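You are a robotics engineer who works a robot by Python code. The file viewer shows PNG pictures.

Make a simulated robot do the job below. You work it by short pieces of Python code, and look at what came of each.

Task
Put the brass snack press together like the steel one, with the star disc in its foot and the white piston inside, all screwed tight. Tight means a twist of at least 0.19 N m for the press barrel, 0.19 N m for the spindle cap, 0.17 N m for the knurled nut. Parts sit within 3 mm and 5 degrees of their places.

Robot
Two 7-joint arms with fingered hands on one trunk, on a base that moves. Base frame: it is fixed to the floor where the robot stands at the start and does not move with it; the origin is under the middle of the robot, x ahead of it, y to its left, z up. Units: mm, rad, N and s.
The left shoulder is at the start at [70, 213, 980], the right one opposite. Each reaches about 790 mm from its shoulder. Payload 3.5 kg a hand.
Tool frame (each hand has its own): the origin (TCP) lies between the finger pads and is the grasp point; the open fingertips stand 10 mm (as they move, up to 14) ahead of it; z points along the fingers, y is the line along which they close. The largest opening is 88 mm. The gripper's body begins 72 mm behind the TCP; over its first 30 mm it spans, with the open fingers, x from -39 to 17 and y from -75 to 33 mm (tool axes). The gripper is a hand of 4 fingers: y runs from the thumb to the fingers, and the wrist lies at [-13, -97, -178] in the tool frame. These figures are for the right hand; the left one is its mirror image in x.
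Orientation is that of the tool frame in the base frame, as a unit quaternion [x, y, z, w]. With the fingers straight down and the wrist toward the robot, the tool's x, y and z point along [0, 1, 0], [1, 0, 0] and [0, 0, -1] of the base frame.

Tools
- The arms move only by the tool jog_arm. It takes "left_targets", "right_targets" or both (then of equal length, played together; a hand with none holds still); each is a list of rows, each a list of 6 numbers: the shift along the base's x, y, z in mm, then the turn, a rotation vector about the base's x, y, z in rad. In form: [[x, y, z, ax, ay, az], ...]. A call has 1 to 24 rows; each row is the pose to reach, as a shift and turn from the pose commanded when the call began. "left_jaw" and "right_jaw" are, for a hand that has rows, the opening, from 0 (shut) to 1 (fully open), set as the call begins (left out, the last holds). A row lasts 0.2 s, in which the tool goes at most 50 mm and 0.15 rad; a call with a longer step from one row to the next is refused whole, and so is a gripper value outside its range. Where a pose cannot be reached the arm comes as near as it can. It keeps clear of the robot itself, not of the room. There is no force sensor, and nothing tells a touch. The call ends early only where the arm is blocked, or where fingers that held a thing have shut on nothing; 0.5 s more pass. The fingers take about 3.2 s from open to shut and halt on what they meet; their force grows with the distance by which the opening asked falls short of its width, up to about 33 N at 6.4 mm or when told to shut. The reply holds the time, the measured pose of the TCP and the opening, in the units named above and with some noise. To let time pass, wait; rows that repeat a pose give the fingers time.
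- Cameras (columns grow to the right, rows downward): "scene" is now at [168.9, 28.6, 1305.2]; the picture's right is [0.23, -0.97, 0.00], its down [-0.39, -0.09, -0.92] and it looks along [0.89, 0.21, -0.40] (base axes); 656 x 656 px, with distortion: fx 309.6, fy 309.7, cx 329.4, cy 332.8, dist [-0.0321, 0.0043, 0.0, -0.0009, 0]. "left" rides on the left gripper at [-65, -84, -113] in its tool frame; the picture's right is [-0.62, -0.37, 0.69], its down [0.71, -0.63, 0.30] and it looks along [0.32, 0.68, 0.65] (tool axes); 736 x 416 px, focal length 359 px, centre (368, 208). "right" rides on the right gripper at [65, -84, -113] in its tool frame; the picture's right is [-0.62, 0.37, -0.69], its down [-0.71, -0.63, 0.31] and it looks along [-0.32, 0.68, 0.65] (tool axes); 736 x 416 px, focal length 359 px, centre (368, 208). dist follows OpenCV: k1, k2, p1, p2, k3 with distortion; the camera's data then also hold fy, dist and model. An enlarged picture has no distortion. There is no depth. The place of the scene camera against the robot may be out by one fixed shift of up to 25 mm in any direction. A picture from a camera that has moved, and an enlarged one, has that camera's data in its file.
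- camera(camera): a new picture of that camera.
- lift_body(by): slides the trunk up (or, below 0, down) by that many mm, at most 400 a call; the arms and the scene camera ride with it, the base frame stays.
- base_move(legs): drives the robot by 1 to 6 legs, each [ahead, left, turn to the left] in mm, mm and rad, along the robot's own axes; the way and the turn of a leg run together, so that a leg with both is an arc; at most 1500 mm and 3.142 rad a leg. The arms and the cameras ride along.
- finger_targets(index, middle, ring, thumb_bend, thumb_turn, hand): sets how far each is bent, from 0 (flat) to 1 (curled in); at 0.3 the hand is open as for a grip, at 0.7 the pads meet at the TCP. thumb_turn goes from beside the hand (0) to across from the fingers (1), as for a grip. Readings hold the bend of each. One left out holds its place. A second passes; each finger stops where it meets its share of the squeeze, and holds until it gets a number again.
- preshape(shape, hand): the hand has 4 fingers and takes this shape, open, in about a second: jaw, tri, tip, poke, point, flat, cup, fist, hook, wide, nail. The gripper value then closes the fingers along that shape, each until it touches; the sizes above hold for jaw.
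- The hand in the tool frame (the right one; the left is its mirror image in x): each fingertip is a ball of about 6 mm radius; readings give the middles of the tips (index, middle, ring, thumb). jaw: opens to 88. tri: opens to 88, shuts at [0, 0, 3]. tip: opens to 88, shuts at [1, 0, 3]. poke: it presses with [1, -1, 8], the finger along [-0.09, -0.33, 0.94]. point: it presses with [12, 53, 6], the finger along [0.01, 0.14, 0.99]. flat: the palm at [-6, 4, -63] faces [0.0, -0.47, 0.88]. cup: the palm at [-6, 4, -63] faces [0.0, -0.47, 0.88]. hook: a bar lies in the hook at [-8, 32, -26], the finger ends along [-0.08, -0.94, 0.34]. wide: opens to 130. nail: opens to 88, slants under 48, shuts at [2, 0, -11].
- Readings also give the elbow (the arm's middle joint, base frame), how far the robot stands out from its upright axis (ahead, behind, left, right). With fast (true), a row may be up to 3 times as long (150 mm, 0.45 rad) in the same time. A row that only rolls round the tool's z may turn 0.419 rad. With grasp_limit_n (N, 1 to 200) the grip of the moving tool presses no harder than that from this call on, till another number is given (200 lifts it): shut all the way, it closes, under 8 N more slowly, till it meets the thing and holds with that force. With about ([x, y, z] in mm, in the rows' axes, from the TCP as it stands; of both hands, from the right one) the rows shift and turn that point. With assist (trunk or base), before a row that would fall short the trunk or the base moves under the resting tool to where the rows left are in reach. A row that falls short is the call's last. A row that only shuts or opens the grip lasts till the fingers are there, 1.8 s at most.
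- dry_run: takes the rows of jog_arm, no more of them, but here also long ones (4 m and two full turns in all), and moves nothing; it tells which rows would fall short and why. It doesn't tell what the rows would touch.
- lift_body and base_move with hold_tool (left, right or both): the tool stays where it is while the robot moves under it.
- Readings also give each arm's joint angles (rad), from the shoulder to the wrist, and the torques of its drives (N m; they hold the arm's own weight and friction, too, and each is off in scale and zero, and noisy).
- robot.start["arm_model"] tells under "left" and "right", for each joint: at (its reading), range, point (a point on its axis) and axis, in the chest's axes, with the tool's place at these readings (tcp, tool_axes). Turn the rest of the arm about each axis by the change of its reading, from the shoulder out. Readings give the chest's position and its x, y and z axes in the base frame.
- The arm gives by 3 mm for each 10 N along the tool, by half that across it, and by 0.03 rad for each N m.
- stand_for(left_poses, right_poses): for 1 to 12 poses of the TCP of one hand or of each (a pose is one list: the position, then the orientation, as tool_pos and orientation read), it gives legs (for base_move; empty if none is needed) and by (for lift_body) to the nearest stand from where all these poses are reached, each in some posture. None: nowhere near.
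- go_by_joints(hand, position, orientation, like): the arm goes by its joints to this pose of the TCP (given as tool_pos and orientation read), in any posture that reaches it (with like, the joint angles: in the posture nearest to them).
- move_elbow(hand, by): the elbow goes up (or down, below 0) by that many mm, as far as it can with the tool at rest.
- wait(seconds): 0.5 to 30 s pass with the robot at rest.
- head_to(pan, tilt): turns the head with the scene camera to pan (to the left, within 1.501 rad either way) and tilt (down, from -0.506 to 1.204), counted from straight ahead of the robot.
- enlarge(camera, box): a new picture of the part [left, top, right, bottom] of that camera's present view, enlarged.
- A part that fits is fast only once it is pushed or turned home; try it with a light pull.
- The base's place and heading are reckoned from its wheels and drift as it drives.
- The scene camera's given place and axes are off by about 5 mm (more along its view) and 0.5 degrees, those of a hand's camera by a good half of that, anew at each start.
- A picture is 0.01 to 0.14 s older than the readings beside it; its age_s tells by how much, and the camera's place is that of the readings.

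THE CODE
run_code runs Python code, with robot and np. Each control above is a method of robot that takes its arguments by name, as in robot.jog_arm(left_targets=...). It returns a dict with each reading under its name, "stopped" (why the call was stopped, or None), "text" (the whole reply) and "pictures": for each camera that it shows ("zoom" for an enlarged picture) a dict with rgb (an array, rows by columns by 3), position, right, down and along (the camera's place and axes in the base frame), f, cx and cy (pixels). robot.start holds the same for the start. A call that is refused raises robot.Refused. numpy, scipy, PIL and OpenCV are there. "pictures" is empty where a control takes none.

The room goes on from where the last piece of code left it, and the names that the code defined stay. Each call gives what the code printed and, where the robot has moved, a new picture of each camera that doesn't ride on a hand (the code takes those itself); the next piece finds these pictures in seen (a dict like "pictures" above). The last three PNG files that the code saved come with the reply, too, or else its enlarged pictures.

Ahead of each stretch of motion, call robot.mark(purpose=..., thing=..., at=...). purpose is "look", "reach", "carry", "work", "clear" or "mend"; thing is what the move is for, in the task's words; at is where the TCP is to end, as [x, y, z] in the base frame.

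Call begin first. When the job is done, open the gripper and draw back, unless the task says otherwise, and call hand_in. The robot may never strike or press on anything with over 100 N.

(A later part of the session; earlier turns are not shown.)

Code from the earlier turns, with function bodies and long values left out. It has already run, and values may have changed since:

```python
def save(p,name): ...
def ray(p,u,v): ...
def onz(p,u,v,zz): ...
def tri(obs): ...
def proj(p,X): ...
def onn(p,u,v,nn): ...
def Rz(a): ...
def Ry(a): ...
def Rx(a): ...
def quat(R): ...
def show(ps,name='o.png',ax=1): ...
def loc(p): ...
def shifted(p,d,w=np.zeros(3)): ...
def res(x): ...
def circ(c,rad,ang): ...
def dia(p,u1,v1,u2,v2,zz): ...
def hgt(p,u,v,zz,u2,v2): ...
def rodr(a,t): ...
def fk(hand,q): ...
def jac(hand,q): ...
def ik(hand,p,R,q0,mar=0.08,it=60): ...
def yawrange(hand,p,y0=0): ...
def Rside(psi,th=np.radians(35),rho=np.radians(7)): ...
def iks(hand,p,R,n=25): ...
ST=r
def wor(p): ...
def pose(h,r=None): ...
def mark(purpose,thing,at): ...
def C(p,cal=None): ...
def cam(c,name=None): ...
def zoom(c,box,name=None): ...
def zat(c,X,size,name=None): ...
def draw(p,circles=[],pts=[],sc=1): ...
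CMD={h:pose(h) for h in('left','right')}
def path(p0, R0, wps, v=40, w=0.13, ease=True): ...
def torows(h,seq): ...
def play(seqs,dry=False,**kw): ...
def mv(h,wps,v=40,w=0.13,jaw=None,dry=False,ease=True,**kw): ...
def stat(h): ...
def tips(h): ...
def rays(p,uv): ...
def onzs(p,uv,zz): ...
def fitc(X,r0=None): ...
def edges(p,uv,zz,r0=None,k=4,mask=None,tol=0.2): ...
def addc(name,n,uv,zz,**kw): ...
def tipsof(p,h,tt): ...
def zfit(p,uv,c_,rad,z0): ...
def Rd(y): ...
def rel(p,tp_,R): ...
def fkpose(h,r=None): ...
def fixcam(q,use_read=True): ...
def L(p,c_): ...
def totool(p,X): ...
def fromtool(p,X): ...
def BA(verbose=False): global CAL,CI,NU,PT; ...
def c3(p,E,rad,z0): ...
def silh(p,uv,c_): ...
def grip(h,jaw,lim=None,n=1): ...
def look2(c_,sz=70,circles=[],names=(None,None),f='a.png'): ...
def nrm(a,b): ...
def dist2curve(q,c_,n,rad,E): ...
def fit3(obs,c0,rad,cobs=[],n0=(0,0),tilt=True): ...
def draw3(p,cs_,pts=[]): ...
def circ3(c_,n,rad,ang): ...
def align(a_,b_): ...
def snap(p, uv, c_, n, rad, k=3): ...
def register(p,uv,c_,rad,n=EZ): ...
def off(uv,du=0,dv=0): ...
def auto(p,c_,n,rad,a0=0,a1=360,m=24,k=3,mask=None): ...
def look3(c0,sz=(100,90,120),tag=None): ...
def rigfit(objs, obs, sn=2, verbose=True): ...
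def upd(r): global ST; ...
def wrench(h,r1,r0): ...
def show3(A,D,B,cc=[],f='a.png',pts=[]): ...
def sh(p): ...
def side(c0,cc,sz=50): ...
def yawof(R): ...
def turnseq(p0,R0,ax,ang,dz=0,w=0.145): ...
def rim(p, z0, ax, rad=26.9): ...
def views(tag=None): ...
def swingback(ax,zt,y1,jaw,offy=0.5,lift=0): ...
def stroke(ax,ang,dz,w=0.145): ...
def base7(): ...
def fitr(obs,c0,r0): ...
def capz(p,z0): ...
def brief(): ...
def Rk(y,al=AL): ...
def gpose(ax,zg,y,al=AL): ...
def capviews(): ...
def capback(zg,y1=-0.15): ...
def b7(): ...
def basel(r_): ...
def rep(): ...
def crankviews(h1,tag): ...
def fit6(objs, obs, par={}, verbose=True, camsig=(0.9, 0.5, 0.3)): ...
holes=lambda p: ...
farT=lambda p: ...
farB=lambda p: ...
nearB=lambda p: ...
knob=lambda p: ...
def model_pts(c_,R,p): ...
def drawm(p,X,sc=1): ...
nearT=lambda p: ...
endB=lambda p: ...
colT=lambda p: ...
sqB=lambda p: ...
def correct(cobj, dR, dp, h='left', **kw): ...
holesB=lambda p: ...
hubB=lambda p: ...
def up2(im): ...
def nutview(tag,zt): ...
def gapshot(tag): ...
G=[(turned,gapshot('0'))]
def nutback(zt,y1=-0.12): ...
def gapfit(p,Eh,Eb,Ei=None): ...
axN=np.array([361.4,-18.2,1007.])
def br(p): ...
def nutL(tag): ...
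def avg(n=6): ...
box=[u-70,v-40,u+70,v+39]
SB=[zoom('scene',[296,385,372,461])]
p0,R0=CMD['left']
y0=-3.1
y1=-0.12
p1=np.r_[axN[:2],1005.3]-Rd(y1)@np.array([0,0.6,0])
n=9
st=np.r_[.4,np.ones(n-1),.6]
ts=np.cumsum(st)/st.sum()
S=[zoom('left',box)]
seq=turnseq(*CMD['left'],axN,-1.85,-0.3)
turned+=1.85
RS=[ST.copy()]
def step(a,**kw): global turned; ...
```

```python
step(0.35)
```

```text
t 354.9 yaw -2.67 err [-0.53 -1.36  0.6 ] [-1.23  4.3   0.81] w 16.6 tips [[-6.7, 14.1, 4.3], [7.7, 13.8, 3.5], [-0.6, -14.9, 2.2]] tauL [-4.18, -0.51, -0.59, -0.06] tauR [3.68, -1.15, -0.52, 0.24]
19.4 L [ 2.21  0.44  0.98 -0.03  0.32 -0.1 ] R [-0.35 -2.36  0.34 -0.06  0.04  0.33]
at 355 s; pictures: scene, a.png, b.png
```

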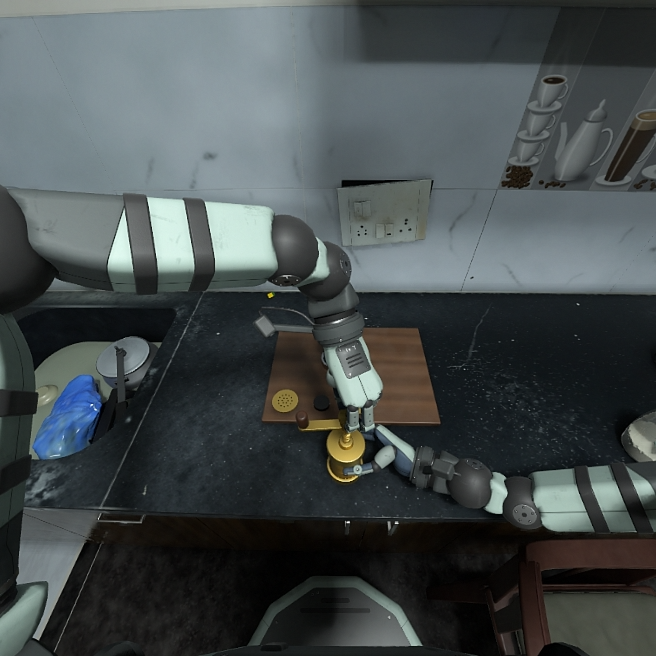

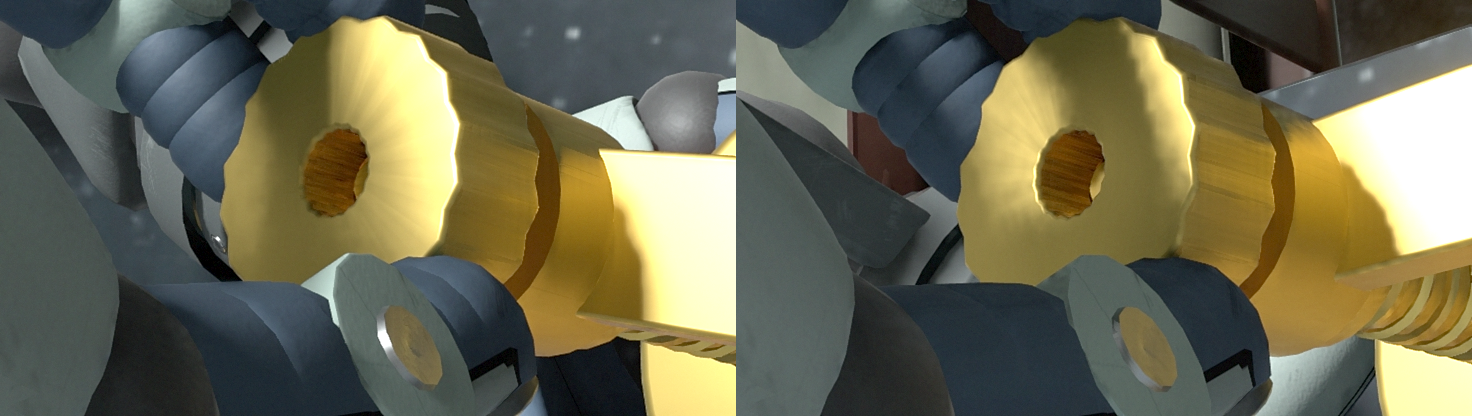

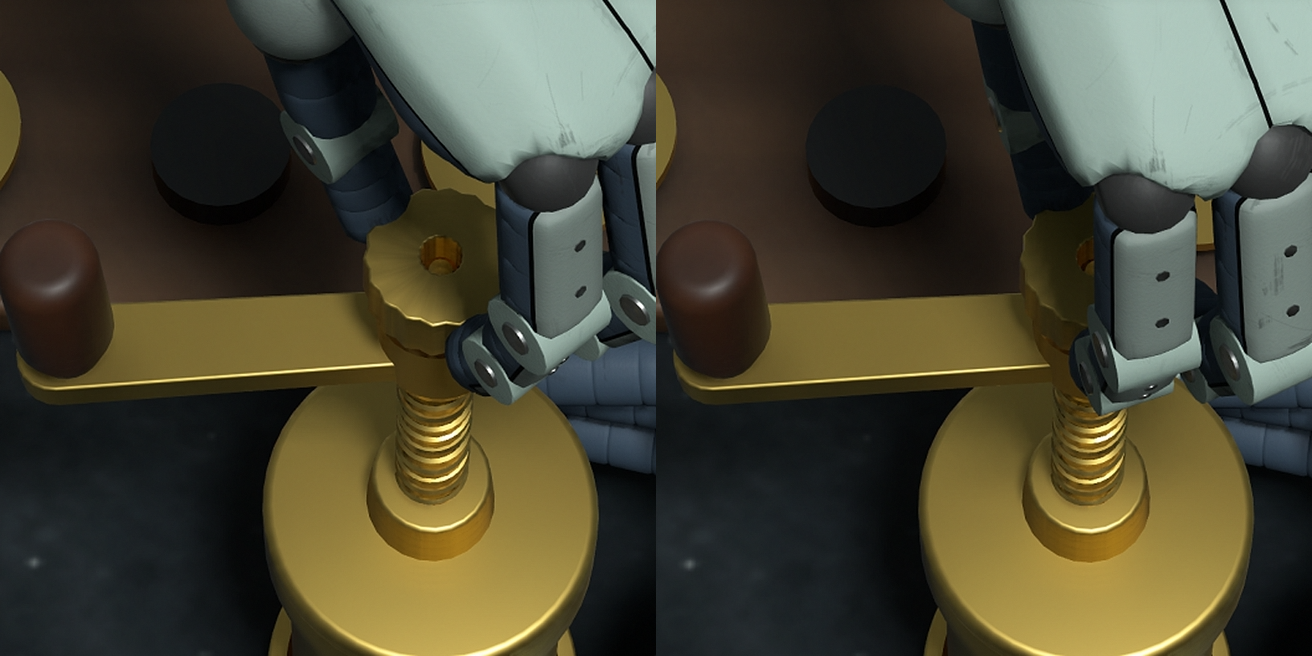

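```python
step(0.43)
show([np.concatenate([br(G[-5][1]),br(G[-4][1])],0),np.concatenate([br(G[-2][1]),br(G[-1][1])],0)],'c.png')
```

```text
t 356.6 yaw -3.1 err [0.48 0.22 0.8 ] [ 0.44  7.2  -0.83] w 16.2 tips [[-8.2, 13.8, 2.5], [7.9, 13.3, 2.9], [1.2, -15.8, 1.8]] tauL [-5.24, -0.24, -0.6, -0.02] tauR [4.01, -1.02, -0.52, 0.2]
19.83 L [ 3.73  3.2   2.29 -0.11  0.16  0.03] R [-0.66  0.67 -0.4  -0.03 -0.01  0.15]
at 357 s; pictures: scene, a.png, b.png, c.png
```

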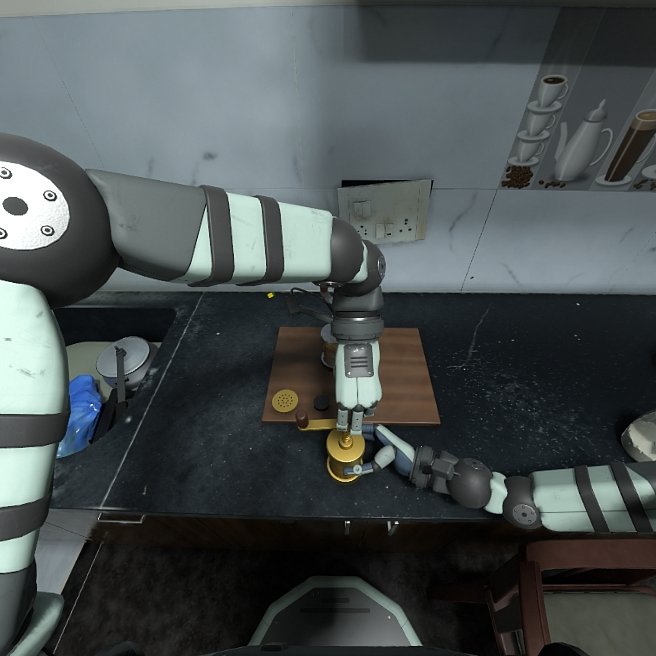

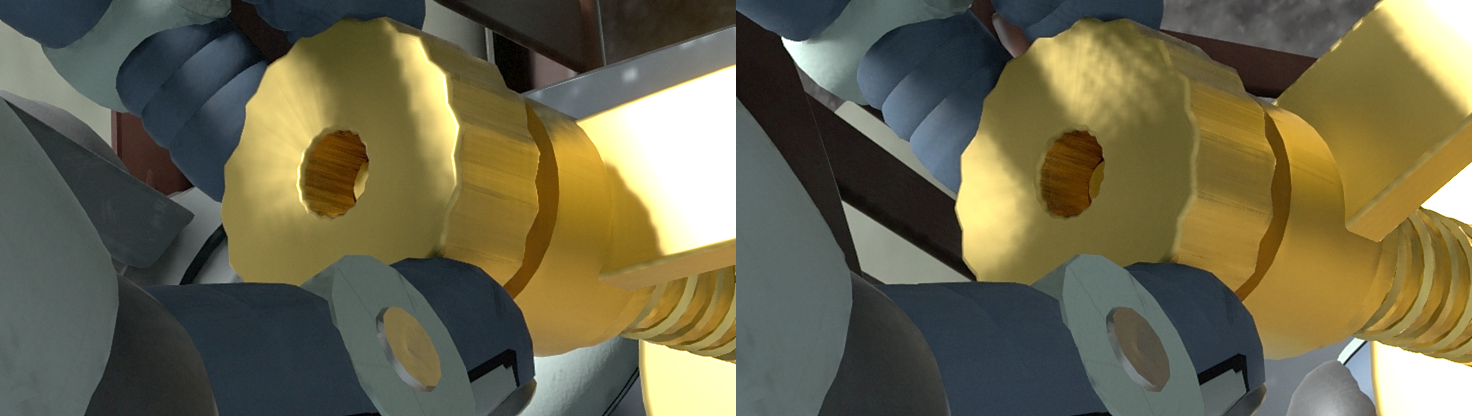

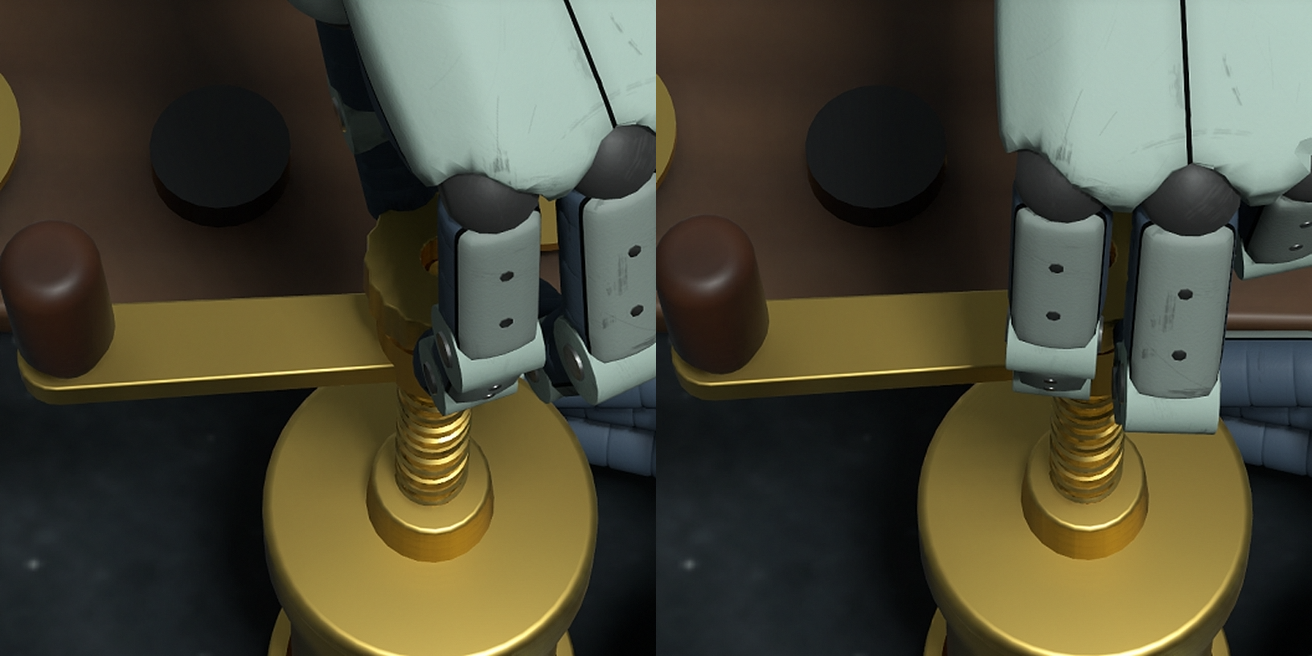

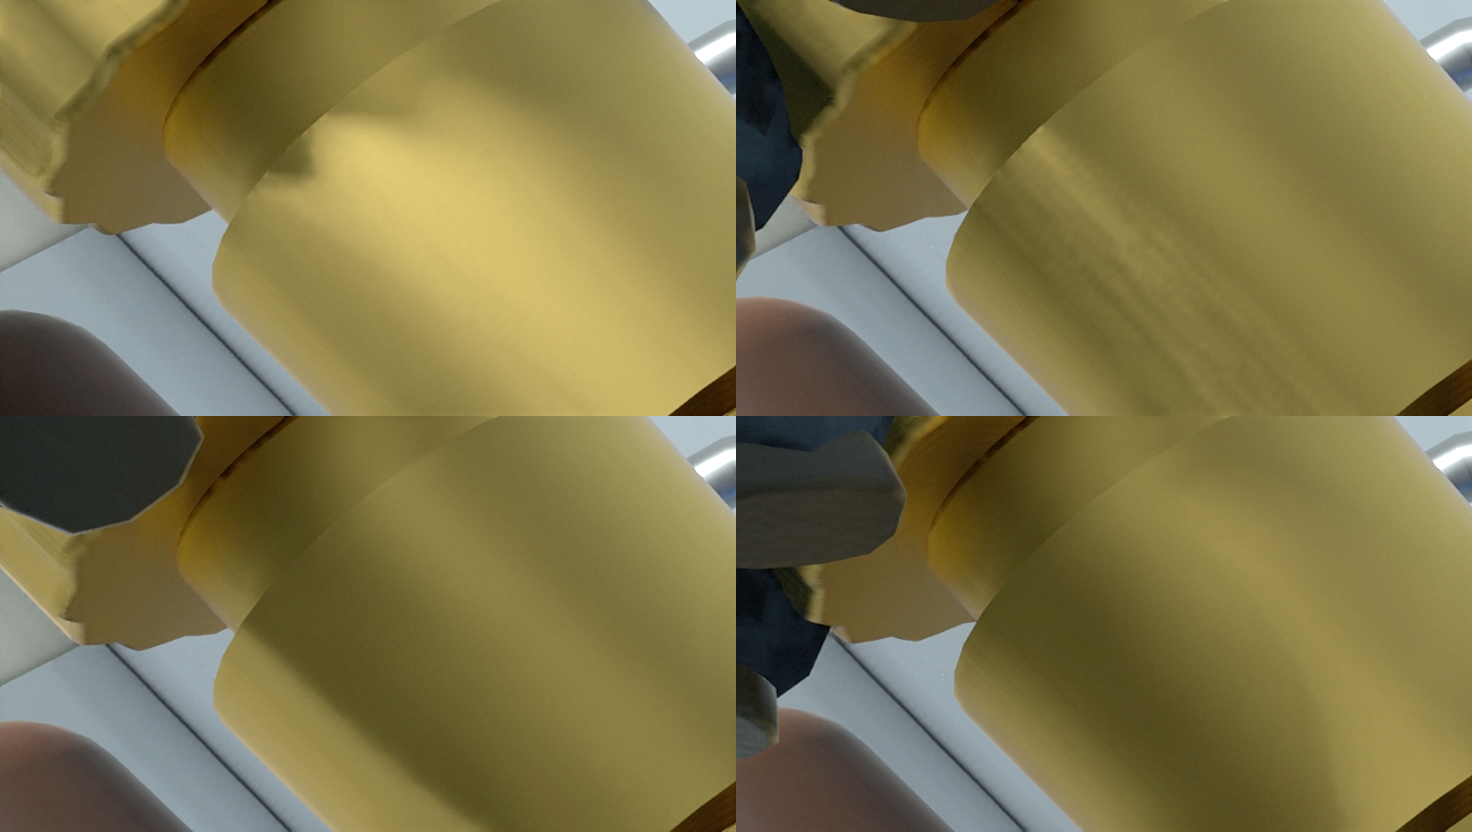

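```python
nutback(1005.2);brief();G.append((turned,gapshot('14')))
grip('left',14/88,18);brief()
S=[zoom('left',box)]
seq=turnseq(*CMD['left'],axN,-1.1,-0.15);mark('work','knurled nut',seq[-1][0])
play({'left':seq});brief();turned+=1.1
S.append(zoom('left',box));G.append((turned,gapshot('15')));RS=[ST.copy()]
SB.append(zoom('scene',[296,385,372,461]))
show([br(S[0]),br(S[1])],'a.png');show([br(G[-2][1]),br(G[-1][1])],'b.png');show([SB[-2]['rgb'],SB[-1]['rgb']],'c.png')
```

```text
t 360.8 yaw -0.12 err [-1.02  1.15  0.3 ] [-4.47  0.08  1.18] w 33.8 tips [[-7.0, 23.2, 3.4], [7.2, 21.8, 3.1], [1.6, -23.5, 2.4]] tauL [-3.47, 0.31, 0.39, -0.09] tauR [3.86, -1.56, -0.49, 0.24]
t 362.3 yaw -0.12 err [-1.94 -0.51 -0.  ] [-5.33  1.88 -0.51] w 16.9 tips [[-8.6, 13.7, 3.4], [8.0, 13.2, 2.8], [-0.4, -15.3, 1.7]] tauL [-3.25, 0.53, 0.23, -0.05] tauR [3.66, -1.55, -0.49, 0.26]
t 364.6 yaw -1.22 err [-0.57 -1.4   0.75] [-0.21 -1.99 -2.07] w 15.5 tips [[-7.8, 14.3, 4.0], [8.0, 13.2, 2.8], [-1.3, -15.8, 1.4]] tauL [-2.85, -0.46, 0.11, -0.02] tauR [3.91, -1.53, -0.56, 0.31]
at 365 s; pictures: scene, a.png, b.png, c.png
```

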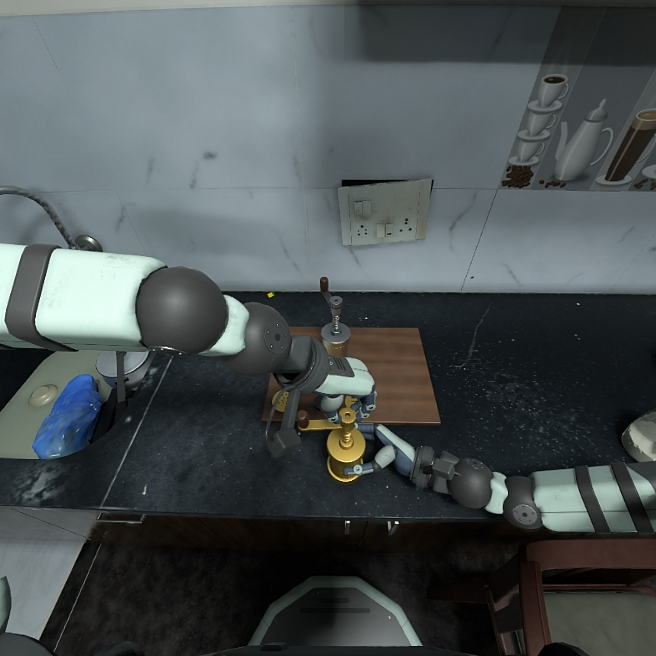

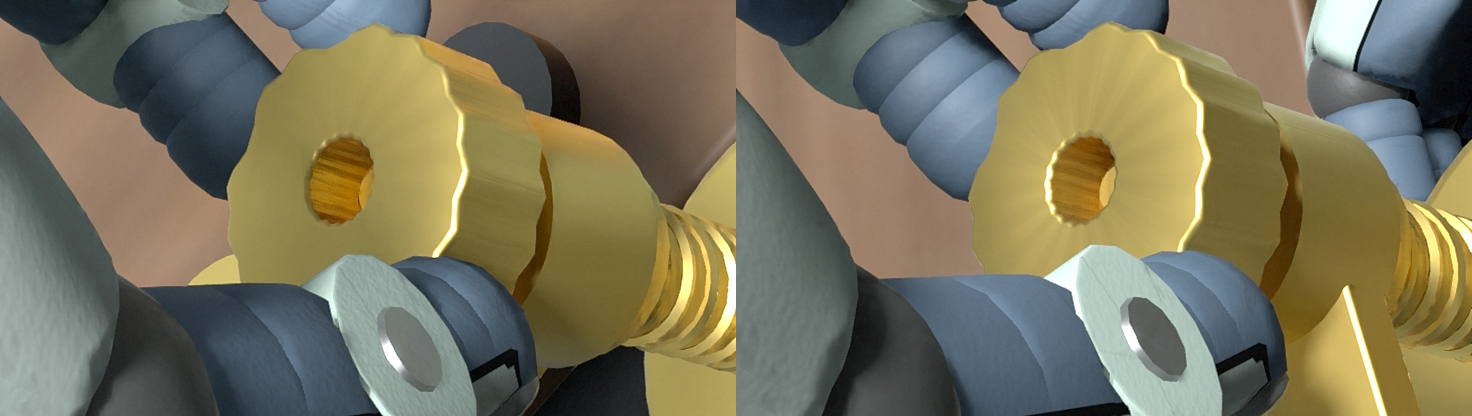

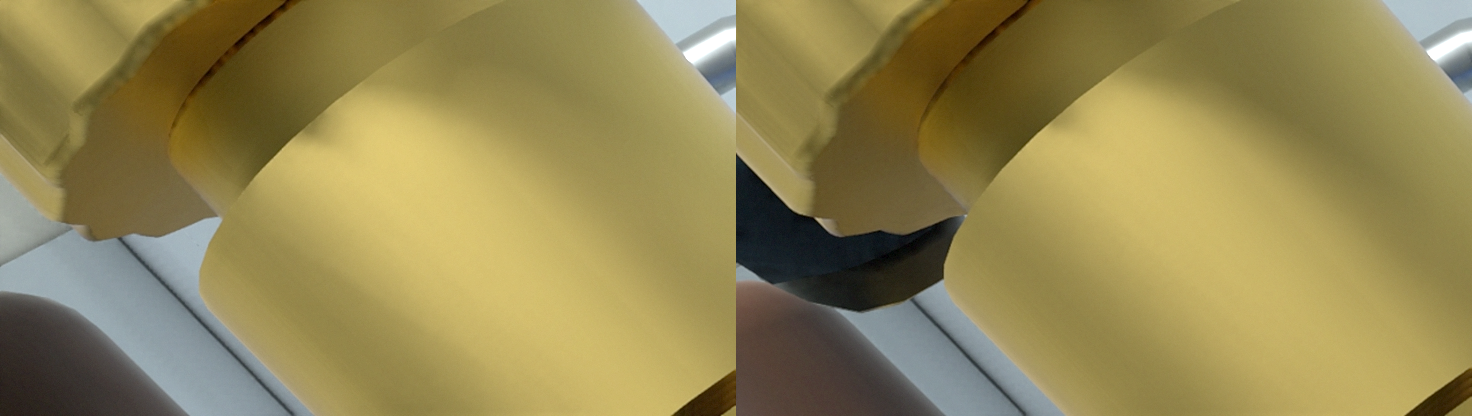

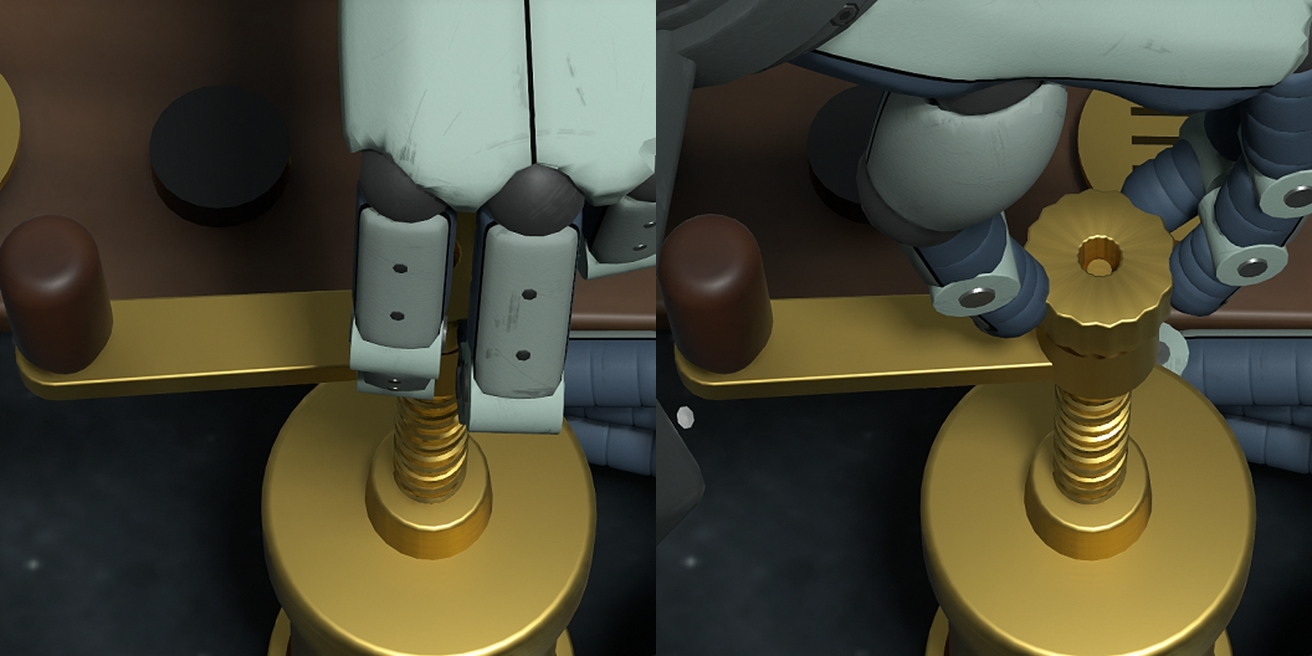

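```python
step(0.5)
show([br(G[-2][1]),br(G[-1][1])],'c.png')
```

```text
t 366.3 yaw -1.72 err [ 0.3  -1.45  1.05] [0.   0.   0.12] w 15.7 tips [[-7.8, 14.3, 4.0], [7.3, 14.3, 2.2], [0.1, -15.5, 2.3]] tauL [-2.38, -0.63, -0.01, -0.01] tauR [3.98, -1.35, -0.4, 0.25]
21.43 L [-1.47 -0.55  0.96  0.12 -0.15  0.04] R [-0.78 -0.93  0.01 -0.17 -0.   -0.14]
at 366 s; pictures: scene, a.png, b.png, c.png
```

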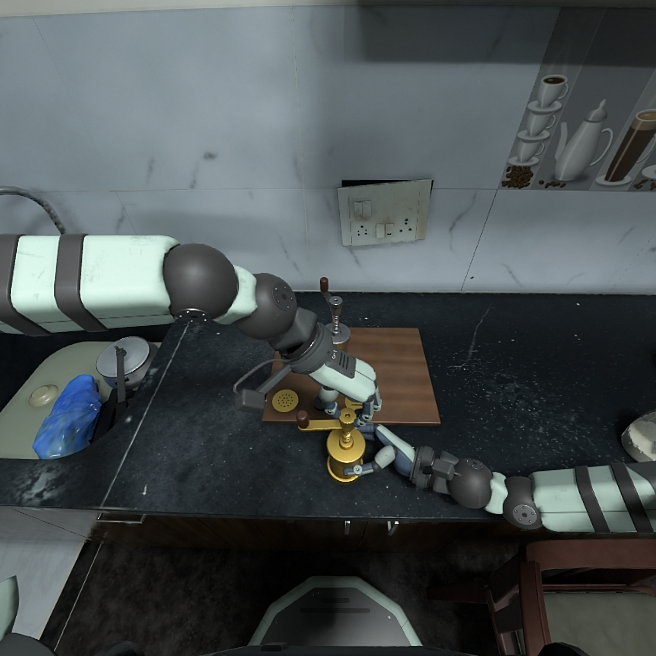

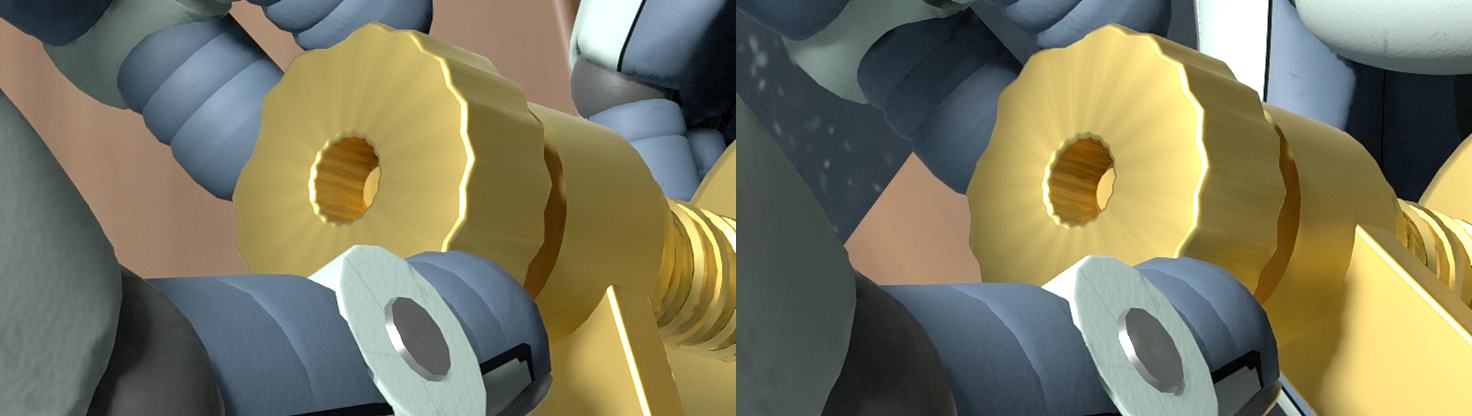

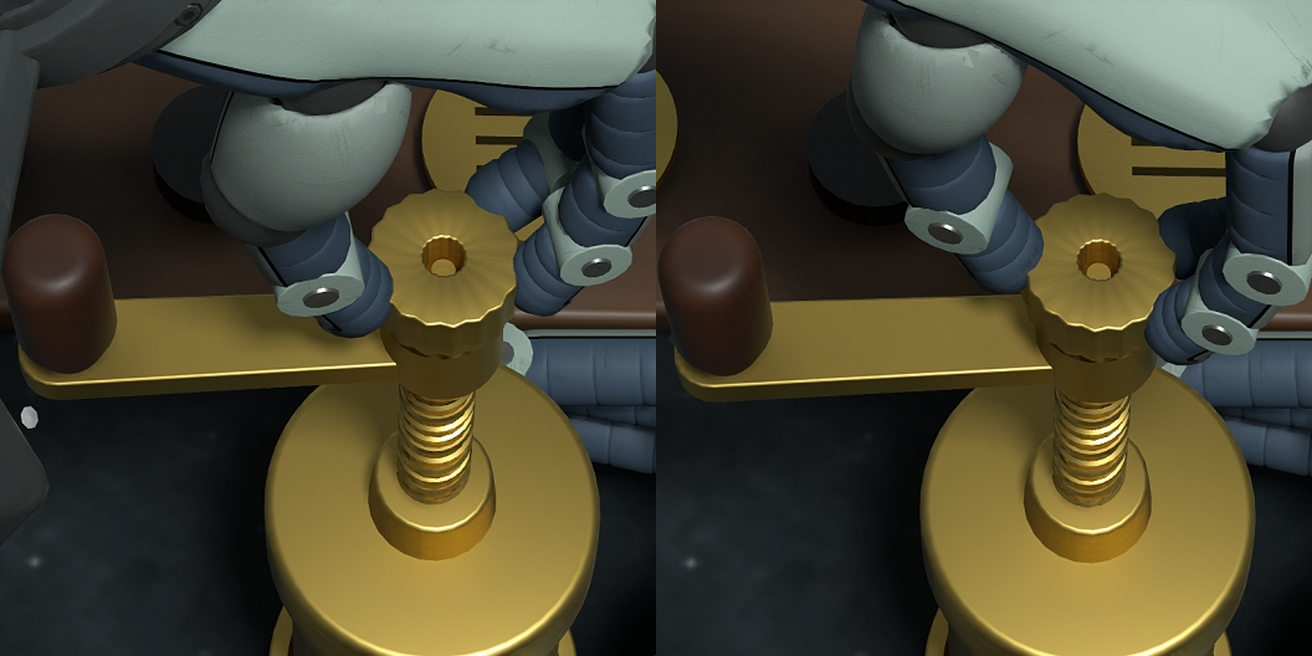

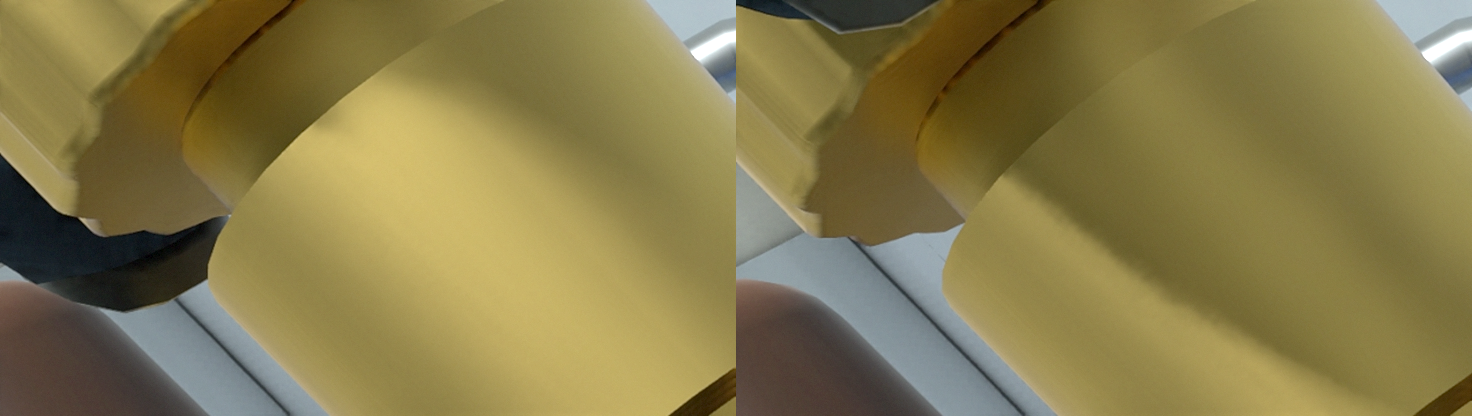

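```python
step(0.7)
show([br(G[-2][1]),br(G[-1][1])],'c.png')
```

```text
t 368.4 yaw -2.42 err [-0.02 -0.81  0.35] [-6.1   5.18  0.05] w 17.0 tips [[-7.8, 14.3, 4.0], [8.2, 13.3, 3.1], [0.1, -15.5, 2.3]] tauL [-3.08, -0.3, -0.04, 0.03] tauR [4.1, -1.2, -0.64, 0.22]
22.13 L [ 2.08  3.84  1.94 -0.18  0.08  0.09] R [-1.92 -2.55  0.14 -0.14 -0.02 -0.  ]
at 368 s; pictures: scene, a.png, b.png, c.png
```

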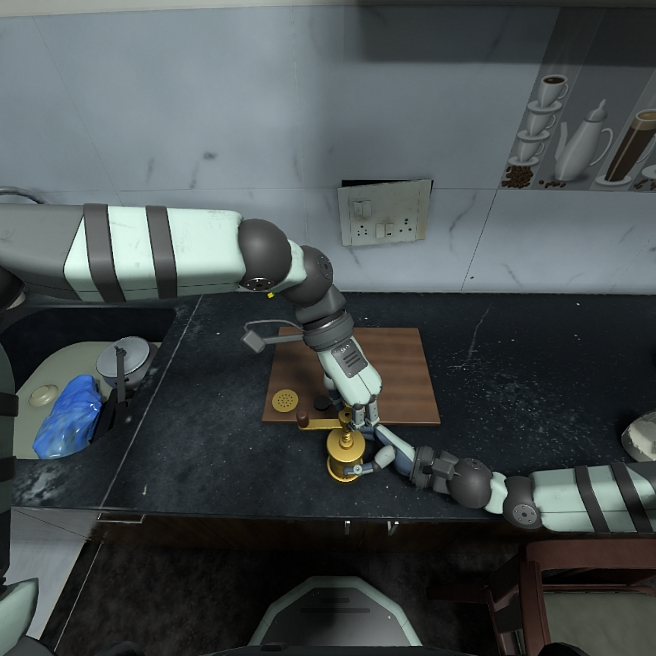

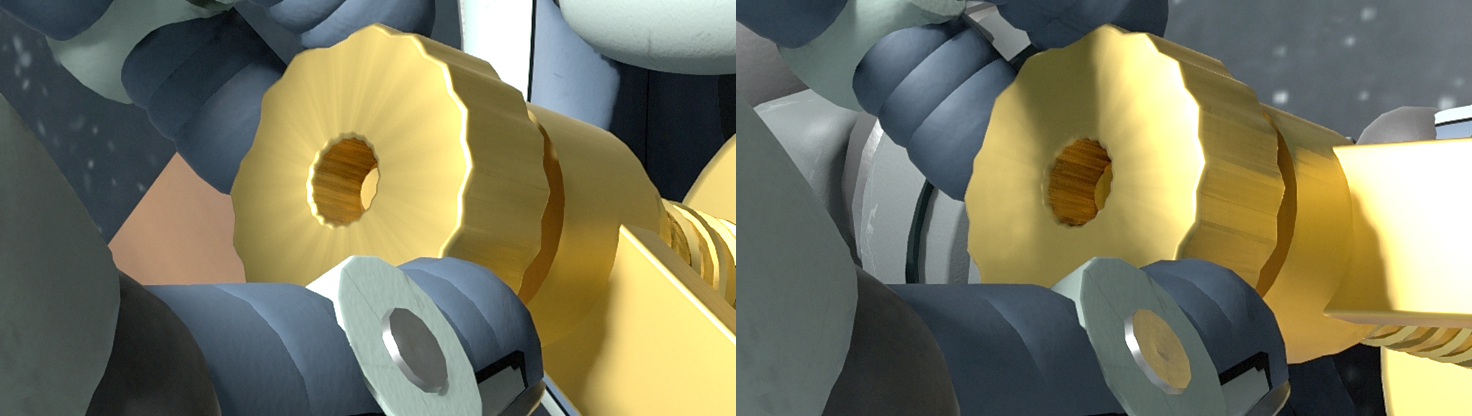

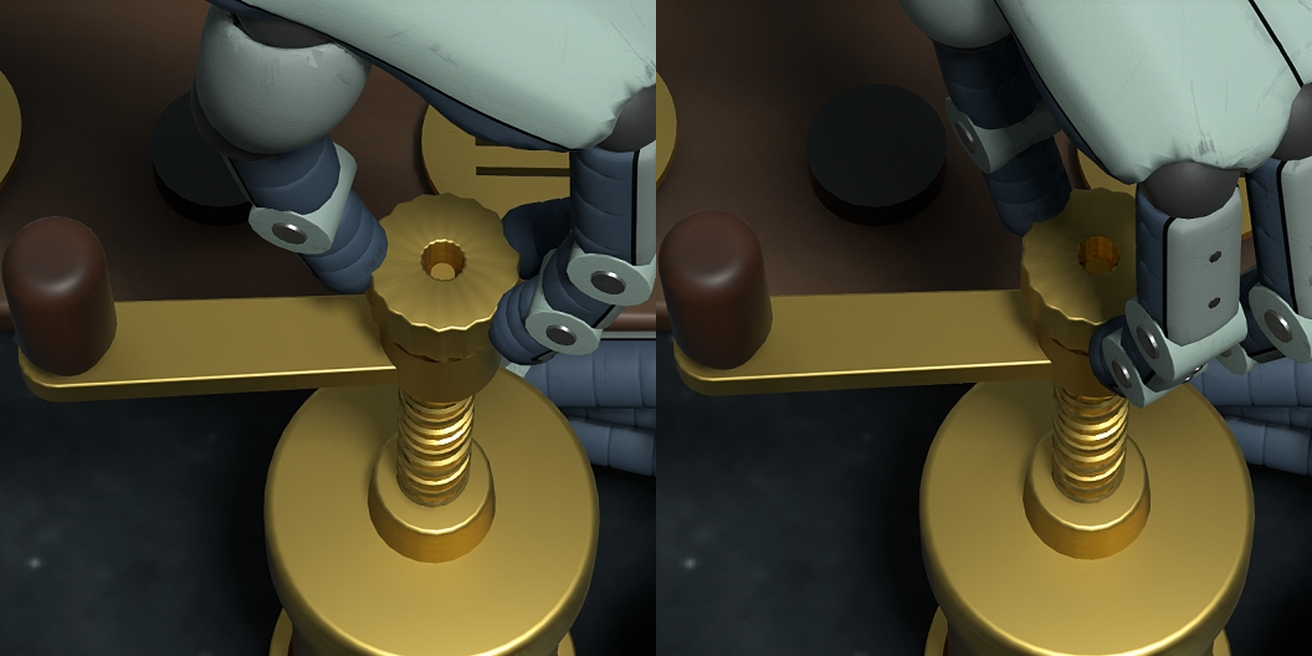

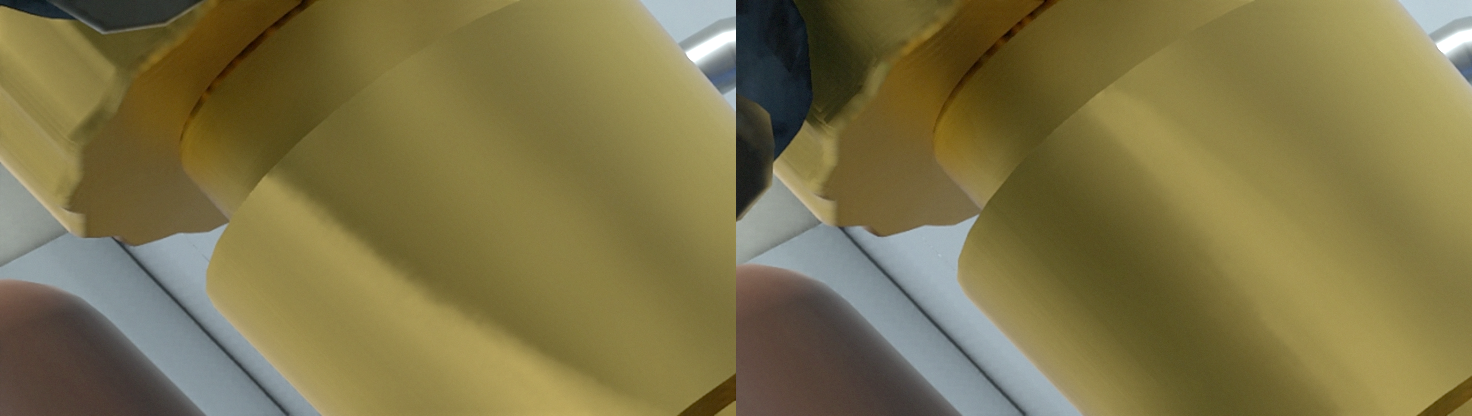

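```python
step(0.45)
show([br(G[-2][1]),br(G[-1][1])],'c.png')
```

```text
t 370.1 yaw -2.87 err [-0.45 -0.5   0.45] [-4.    2.    2.84] w 15.8 tips [[-8.2, 13.7, 2.9], [6.9, 12.8, 3.2], [0.1, -15.5, 2.3]] tauL [-4.05, -0.13, -0.12, 0.0] tauR [4.0, -1.14, -0.71, 0.23]
22.58 L [ 2.7   2.65  2.02 -0.25  0.23  0.05] R [-1.45 -2.31 -0.17 -0.09 -0.    0.17]
at 370 s; pictures: scene, a.png, b.png, c.png
```

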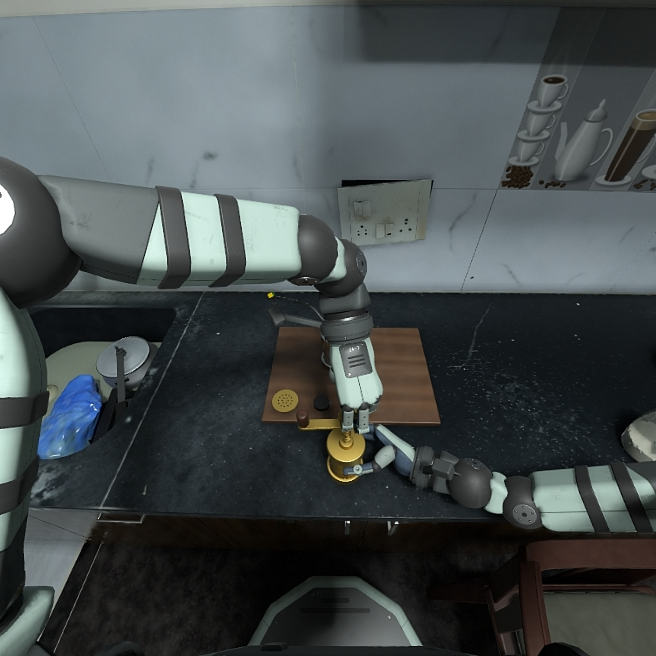

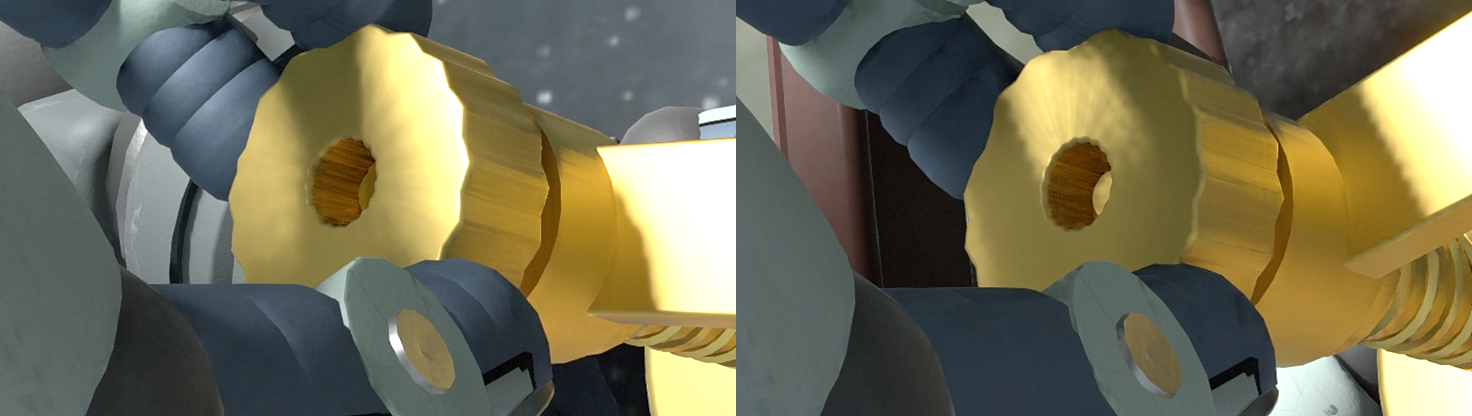

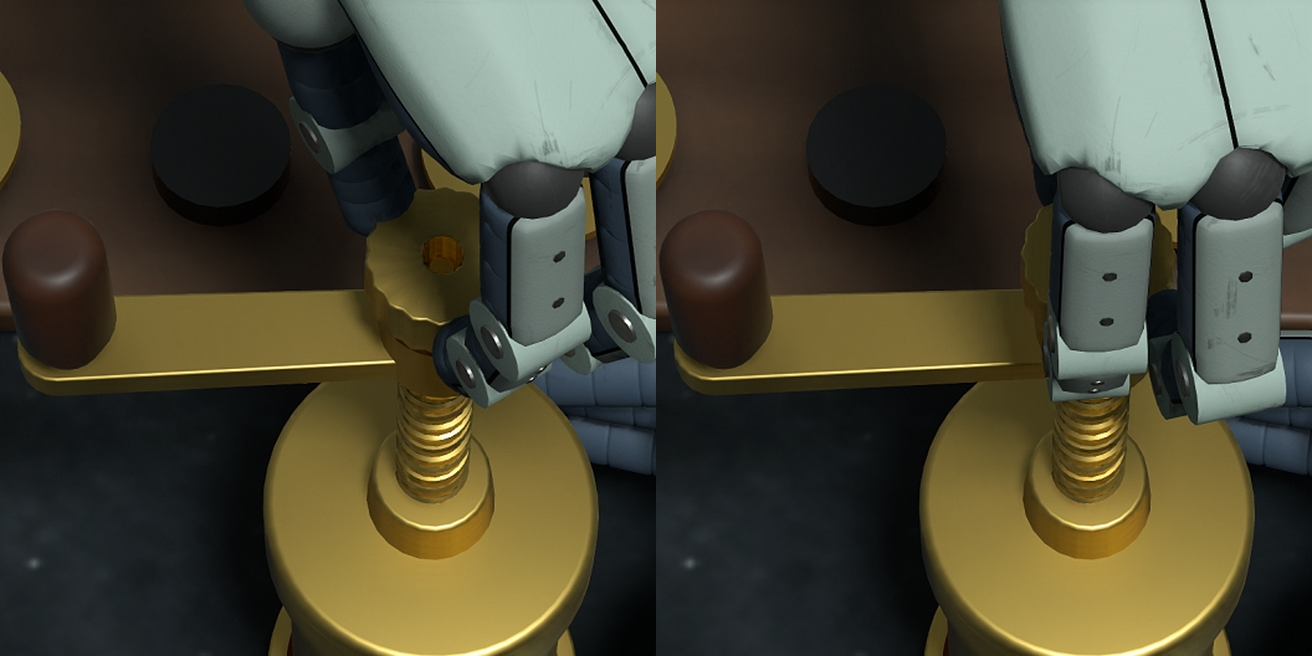

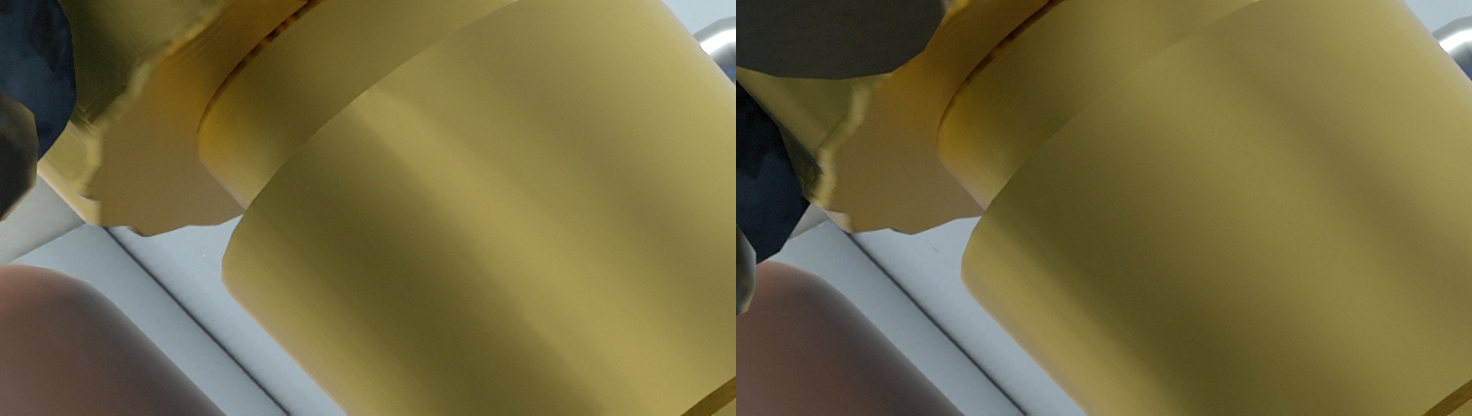

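```python
nutback(1004.6);brief();G.append((turned,gapshot('16')));D=zoom('right',[40,0,260,124],'rN17')
grip('left',14/88,18);brief()
S=[zoom('left',box)]
seq=turnseq(*CMD['left'],axN,-0.9,-0.1);mark('work','knurled nut',seq[-1][0])
play({'left':seq});brief();turned+=0.9
S.append(zoom('left',box));G.append((turned,gapshot('17')));RS=[ST.copy()]
SB.append(zoom('scene',[296,385,372,461]));D2=zoom('right',[40,0,260,124],'rN18')
show([br(S[0]),br(S[1])],'a.png');show([np.concatenate([br(G[-2][1]),br(D)],0),np.concatenate([br(G[-1][1]),br(D2)],0)],'b.png');show([SB[-2]['rgb'],SB[-1]['rgb']],'c.png')
```

```text
t 374.0 yaw -0.12 err [0.37 0.17 0.2 ] [1.8  0.86 8.39] w 33.8 tips [[-6.6, 23.1, 3.7], [7.3, 23.5, 3.5], [0.1, -23.3, 2.6]] tauL [-3.58, 0.46, 0.27, 0.03] tauR [3.87, -1.3, -0.23, 0.26]
t 375.5 yaw -0.12 err [ 0.02 -0.21  0.3 ] [0.   0.   1.18] w 17.1 tips [[-7.0, 13.8, 3.3], [7.5, 12.5, 2.3], [0.3, -15.7, 2.0]] tauL [-3.96, 0.51, 0.29, -0.07] tauR [3.9, -1.55, -0.59, 0.2]
t 377.5 yaw -1.02 err [ 0.47 -0.04  0.3 ] [ 0.01  2.   -3.26] w 18.3 tips [[-7.0, 13.8, 3.3], [7.5, 12.5, 2.3], [-1.2, -15.6, 1.6]] tauL [-3.44, -0.62, 0.12, -0.06] tauR [3.82, -1.67, -0.34, 0.27]
at 377 s; pictures: scene, a.png, b.png, c.png
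```

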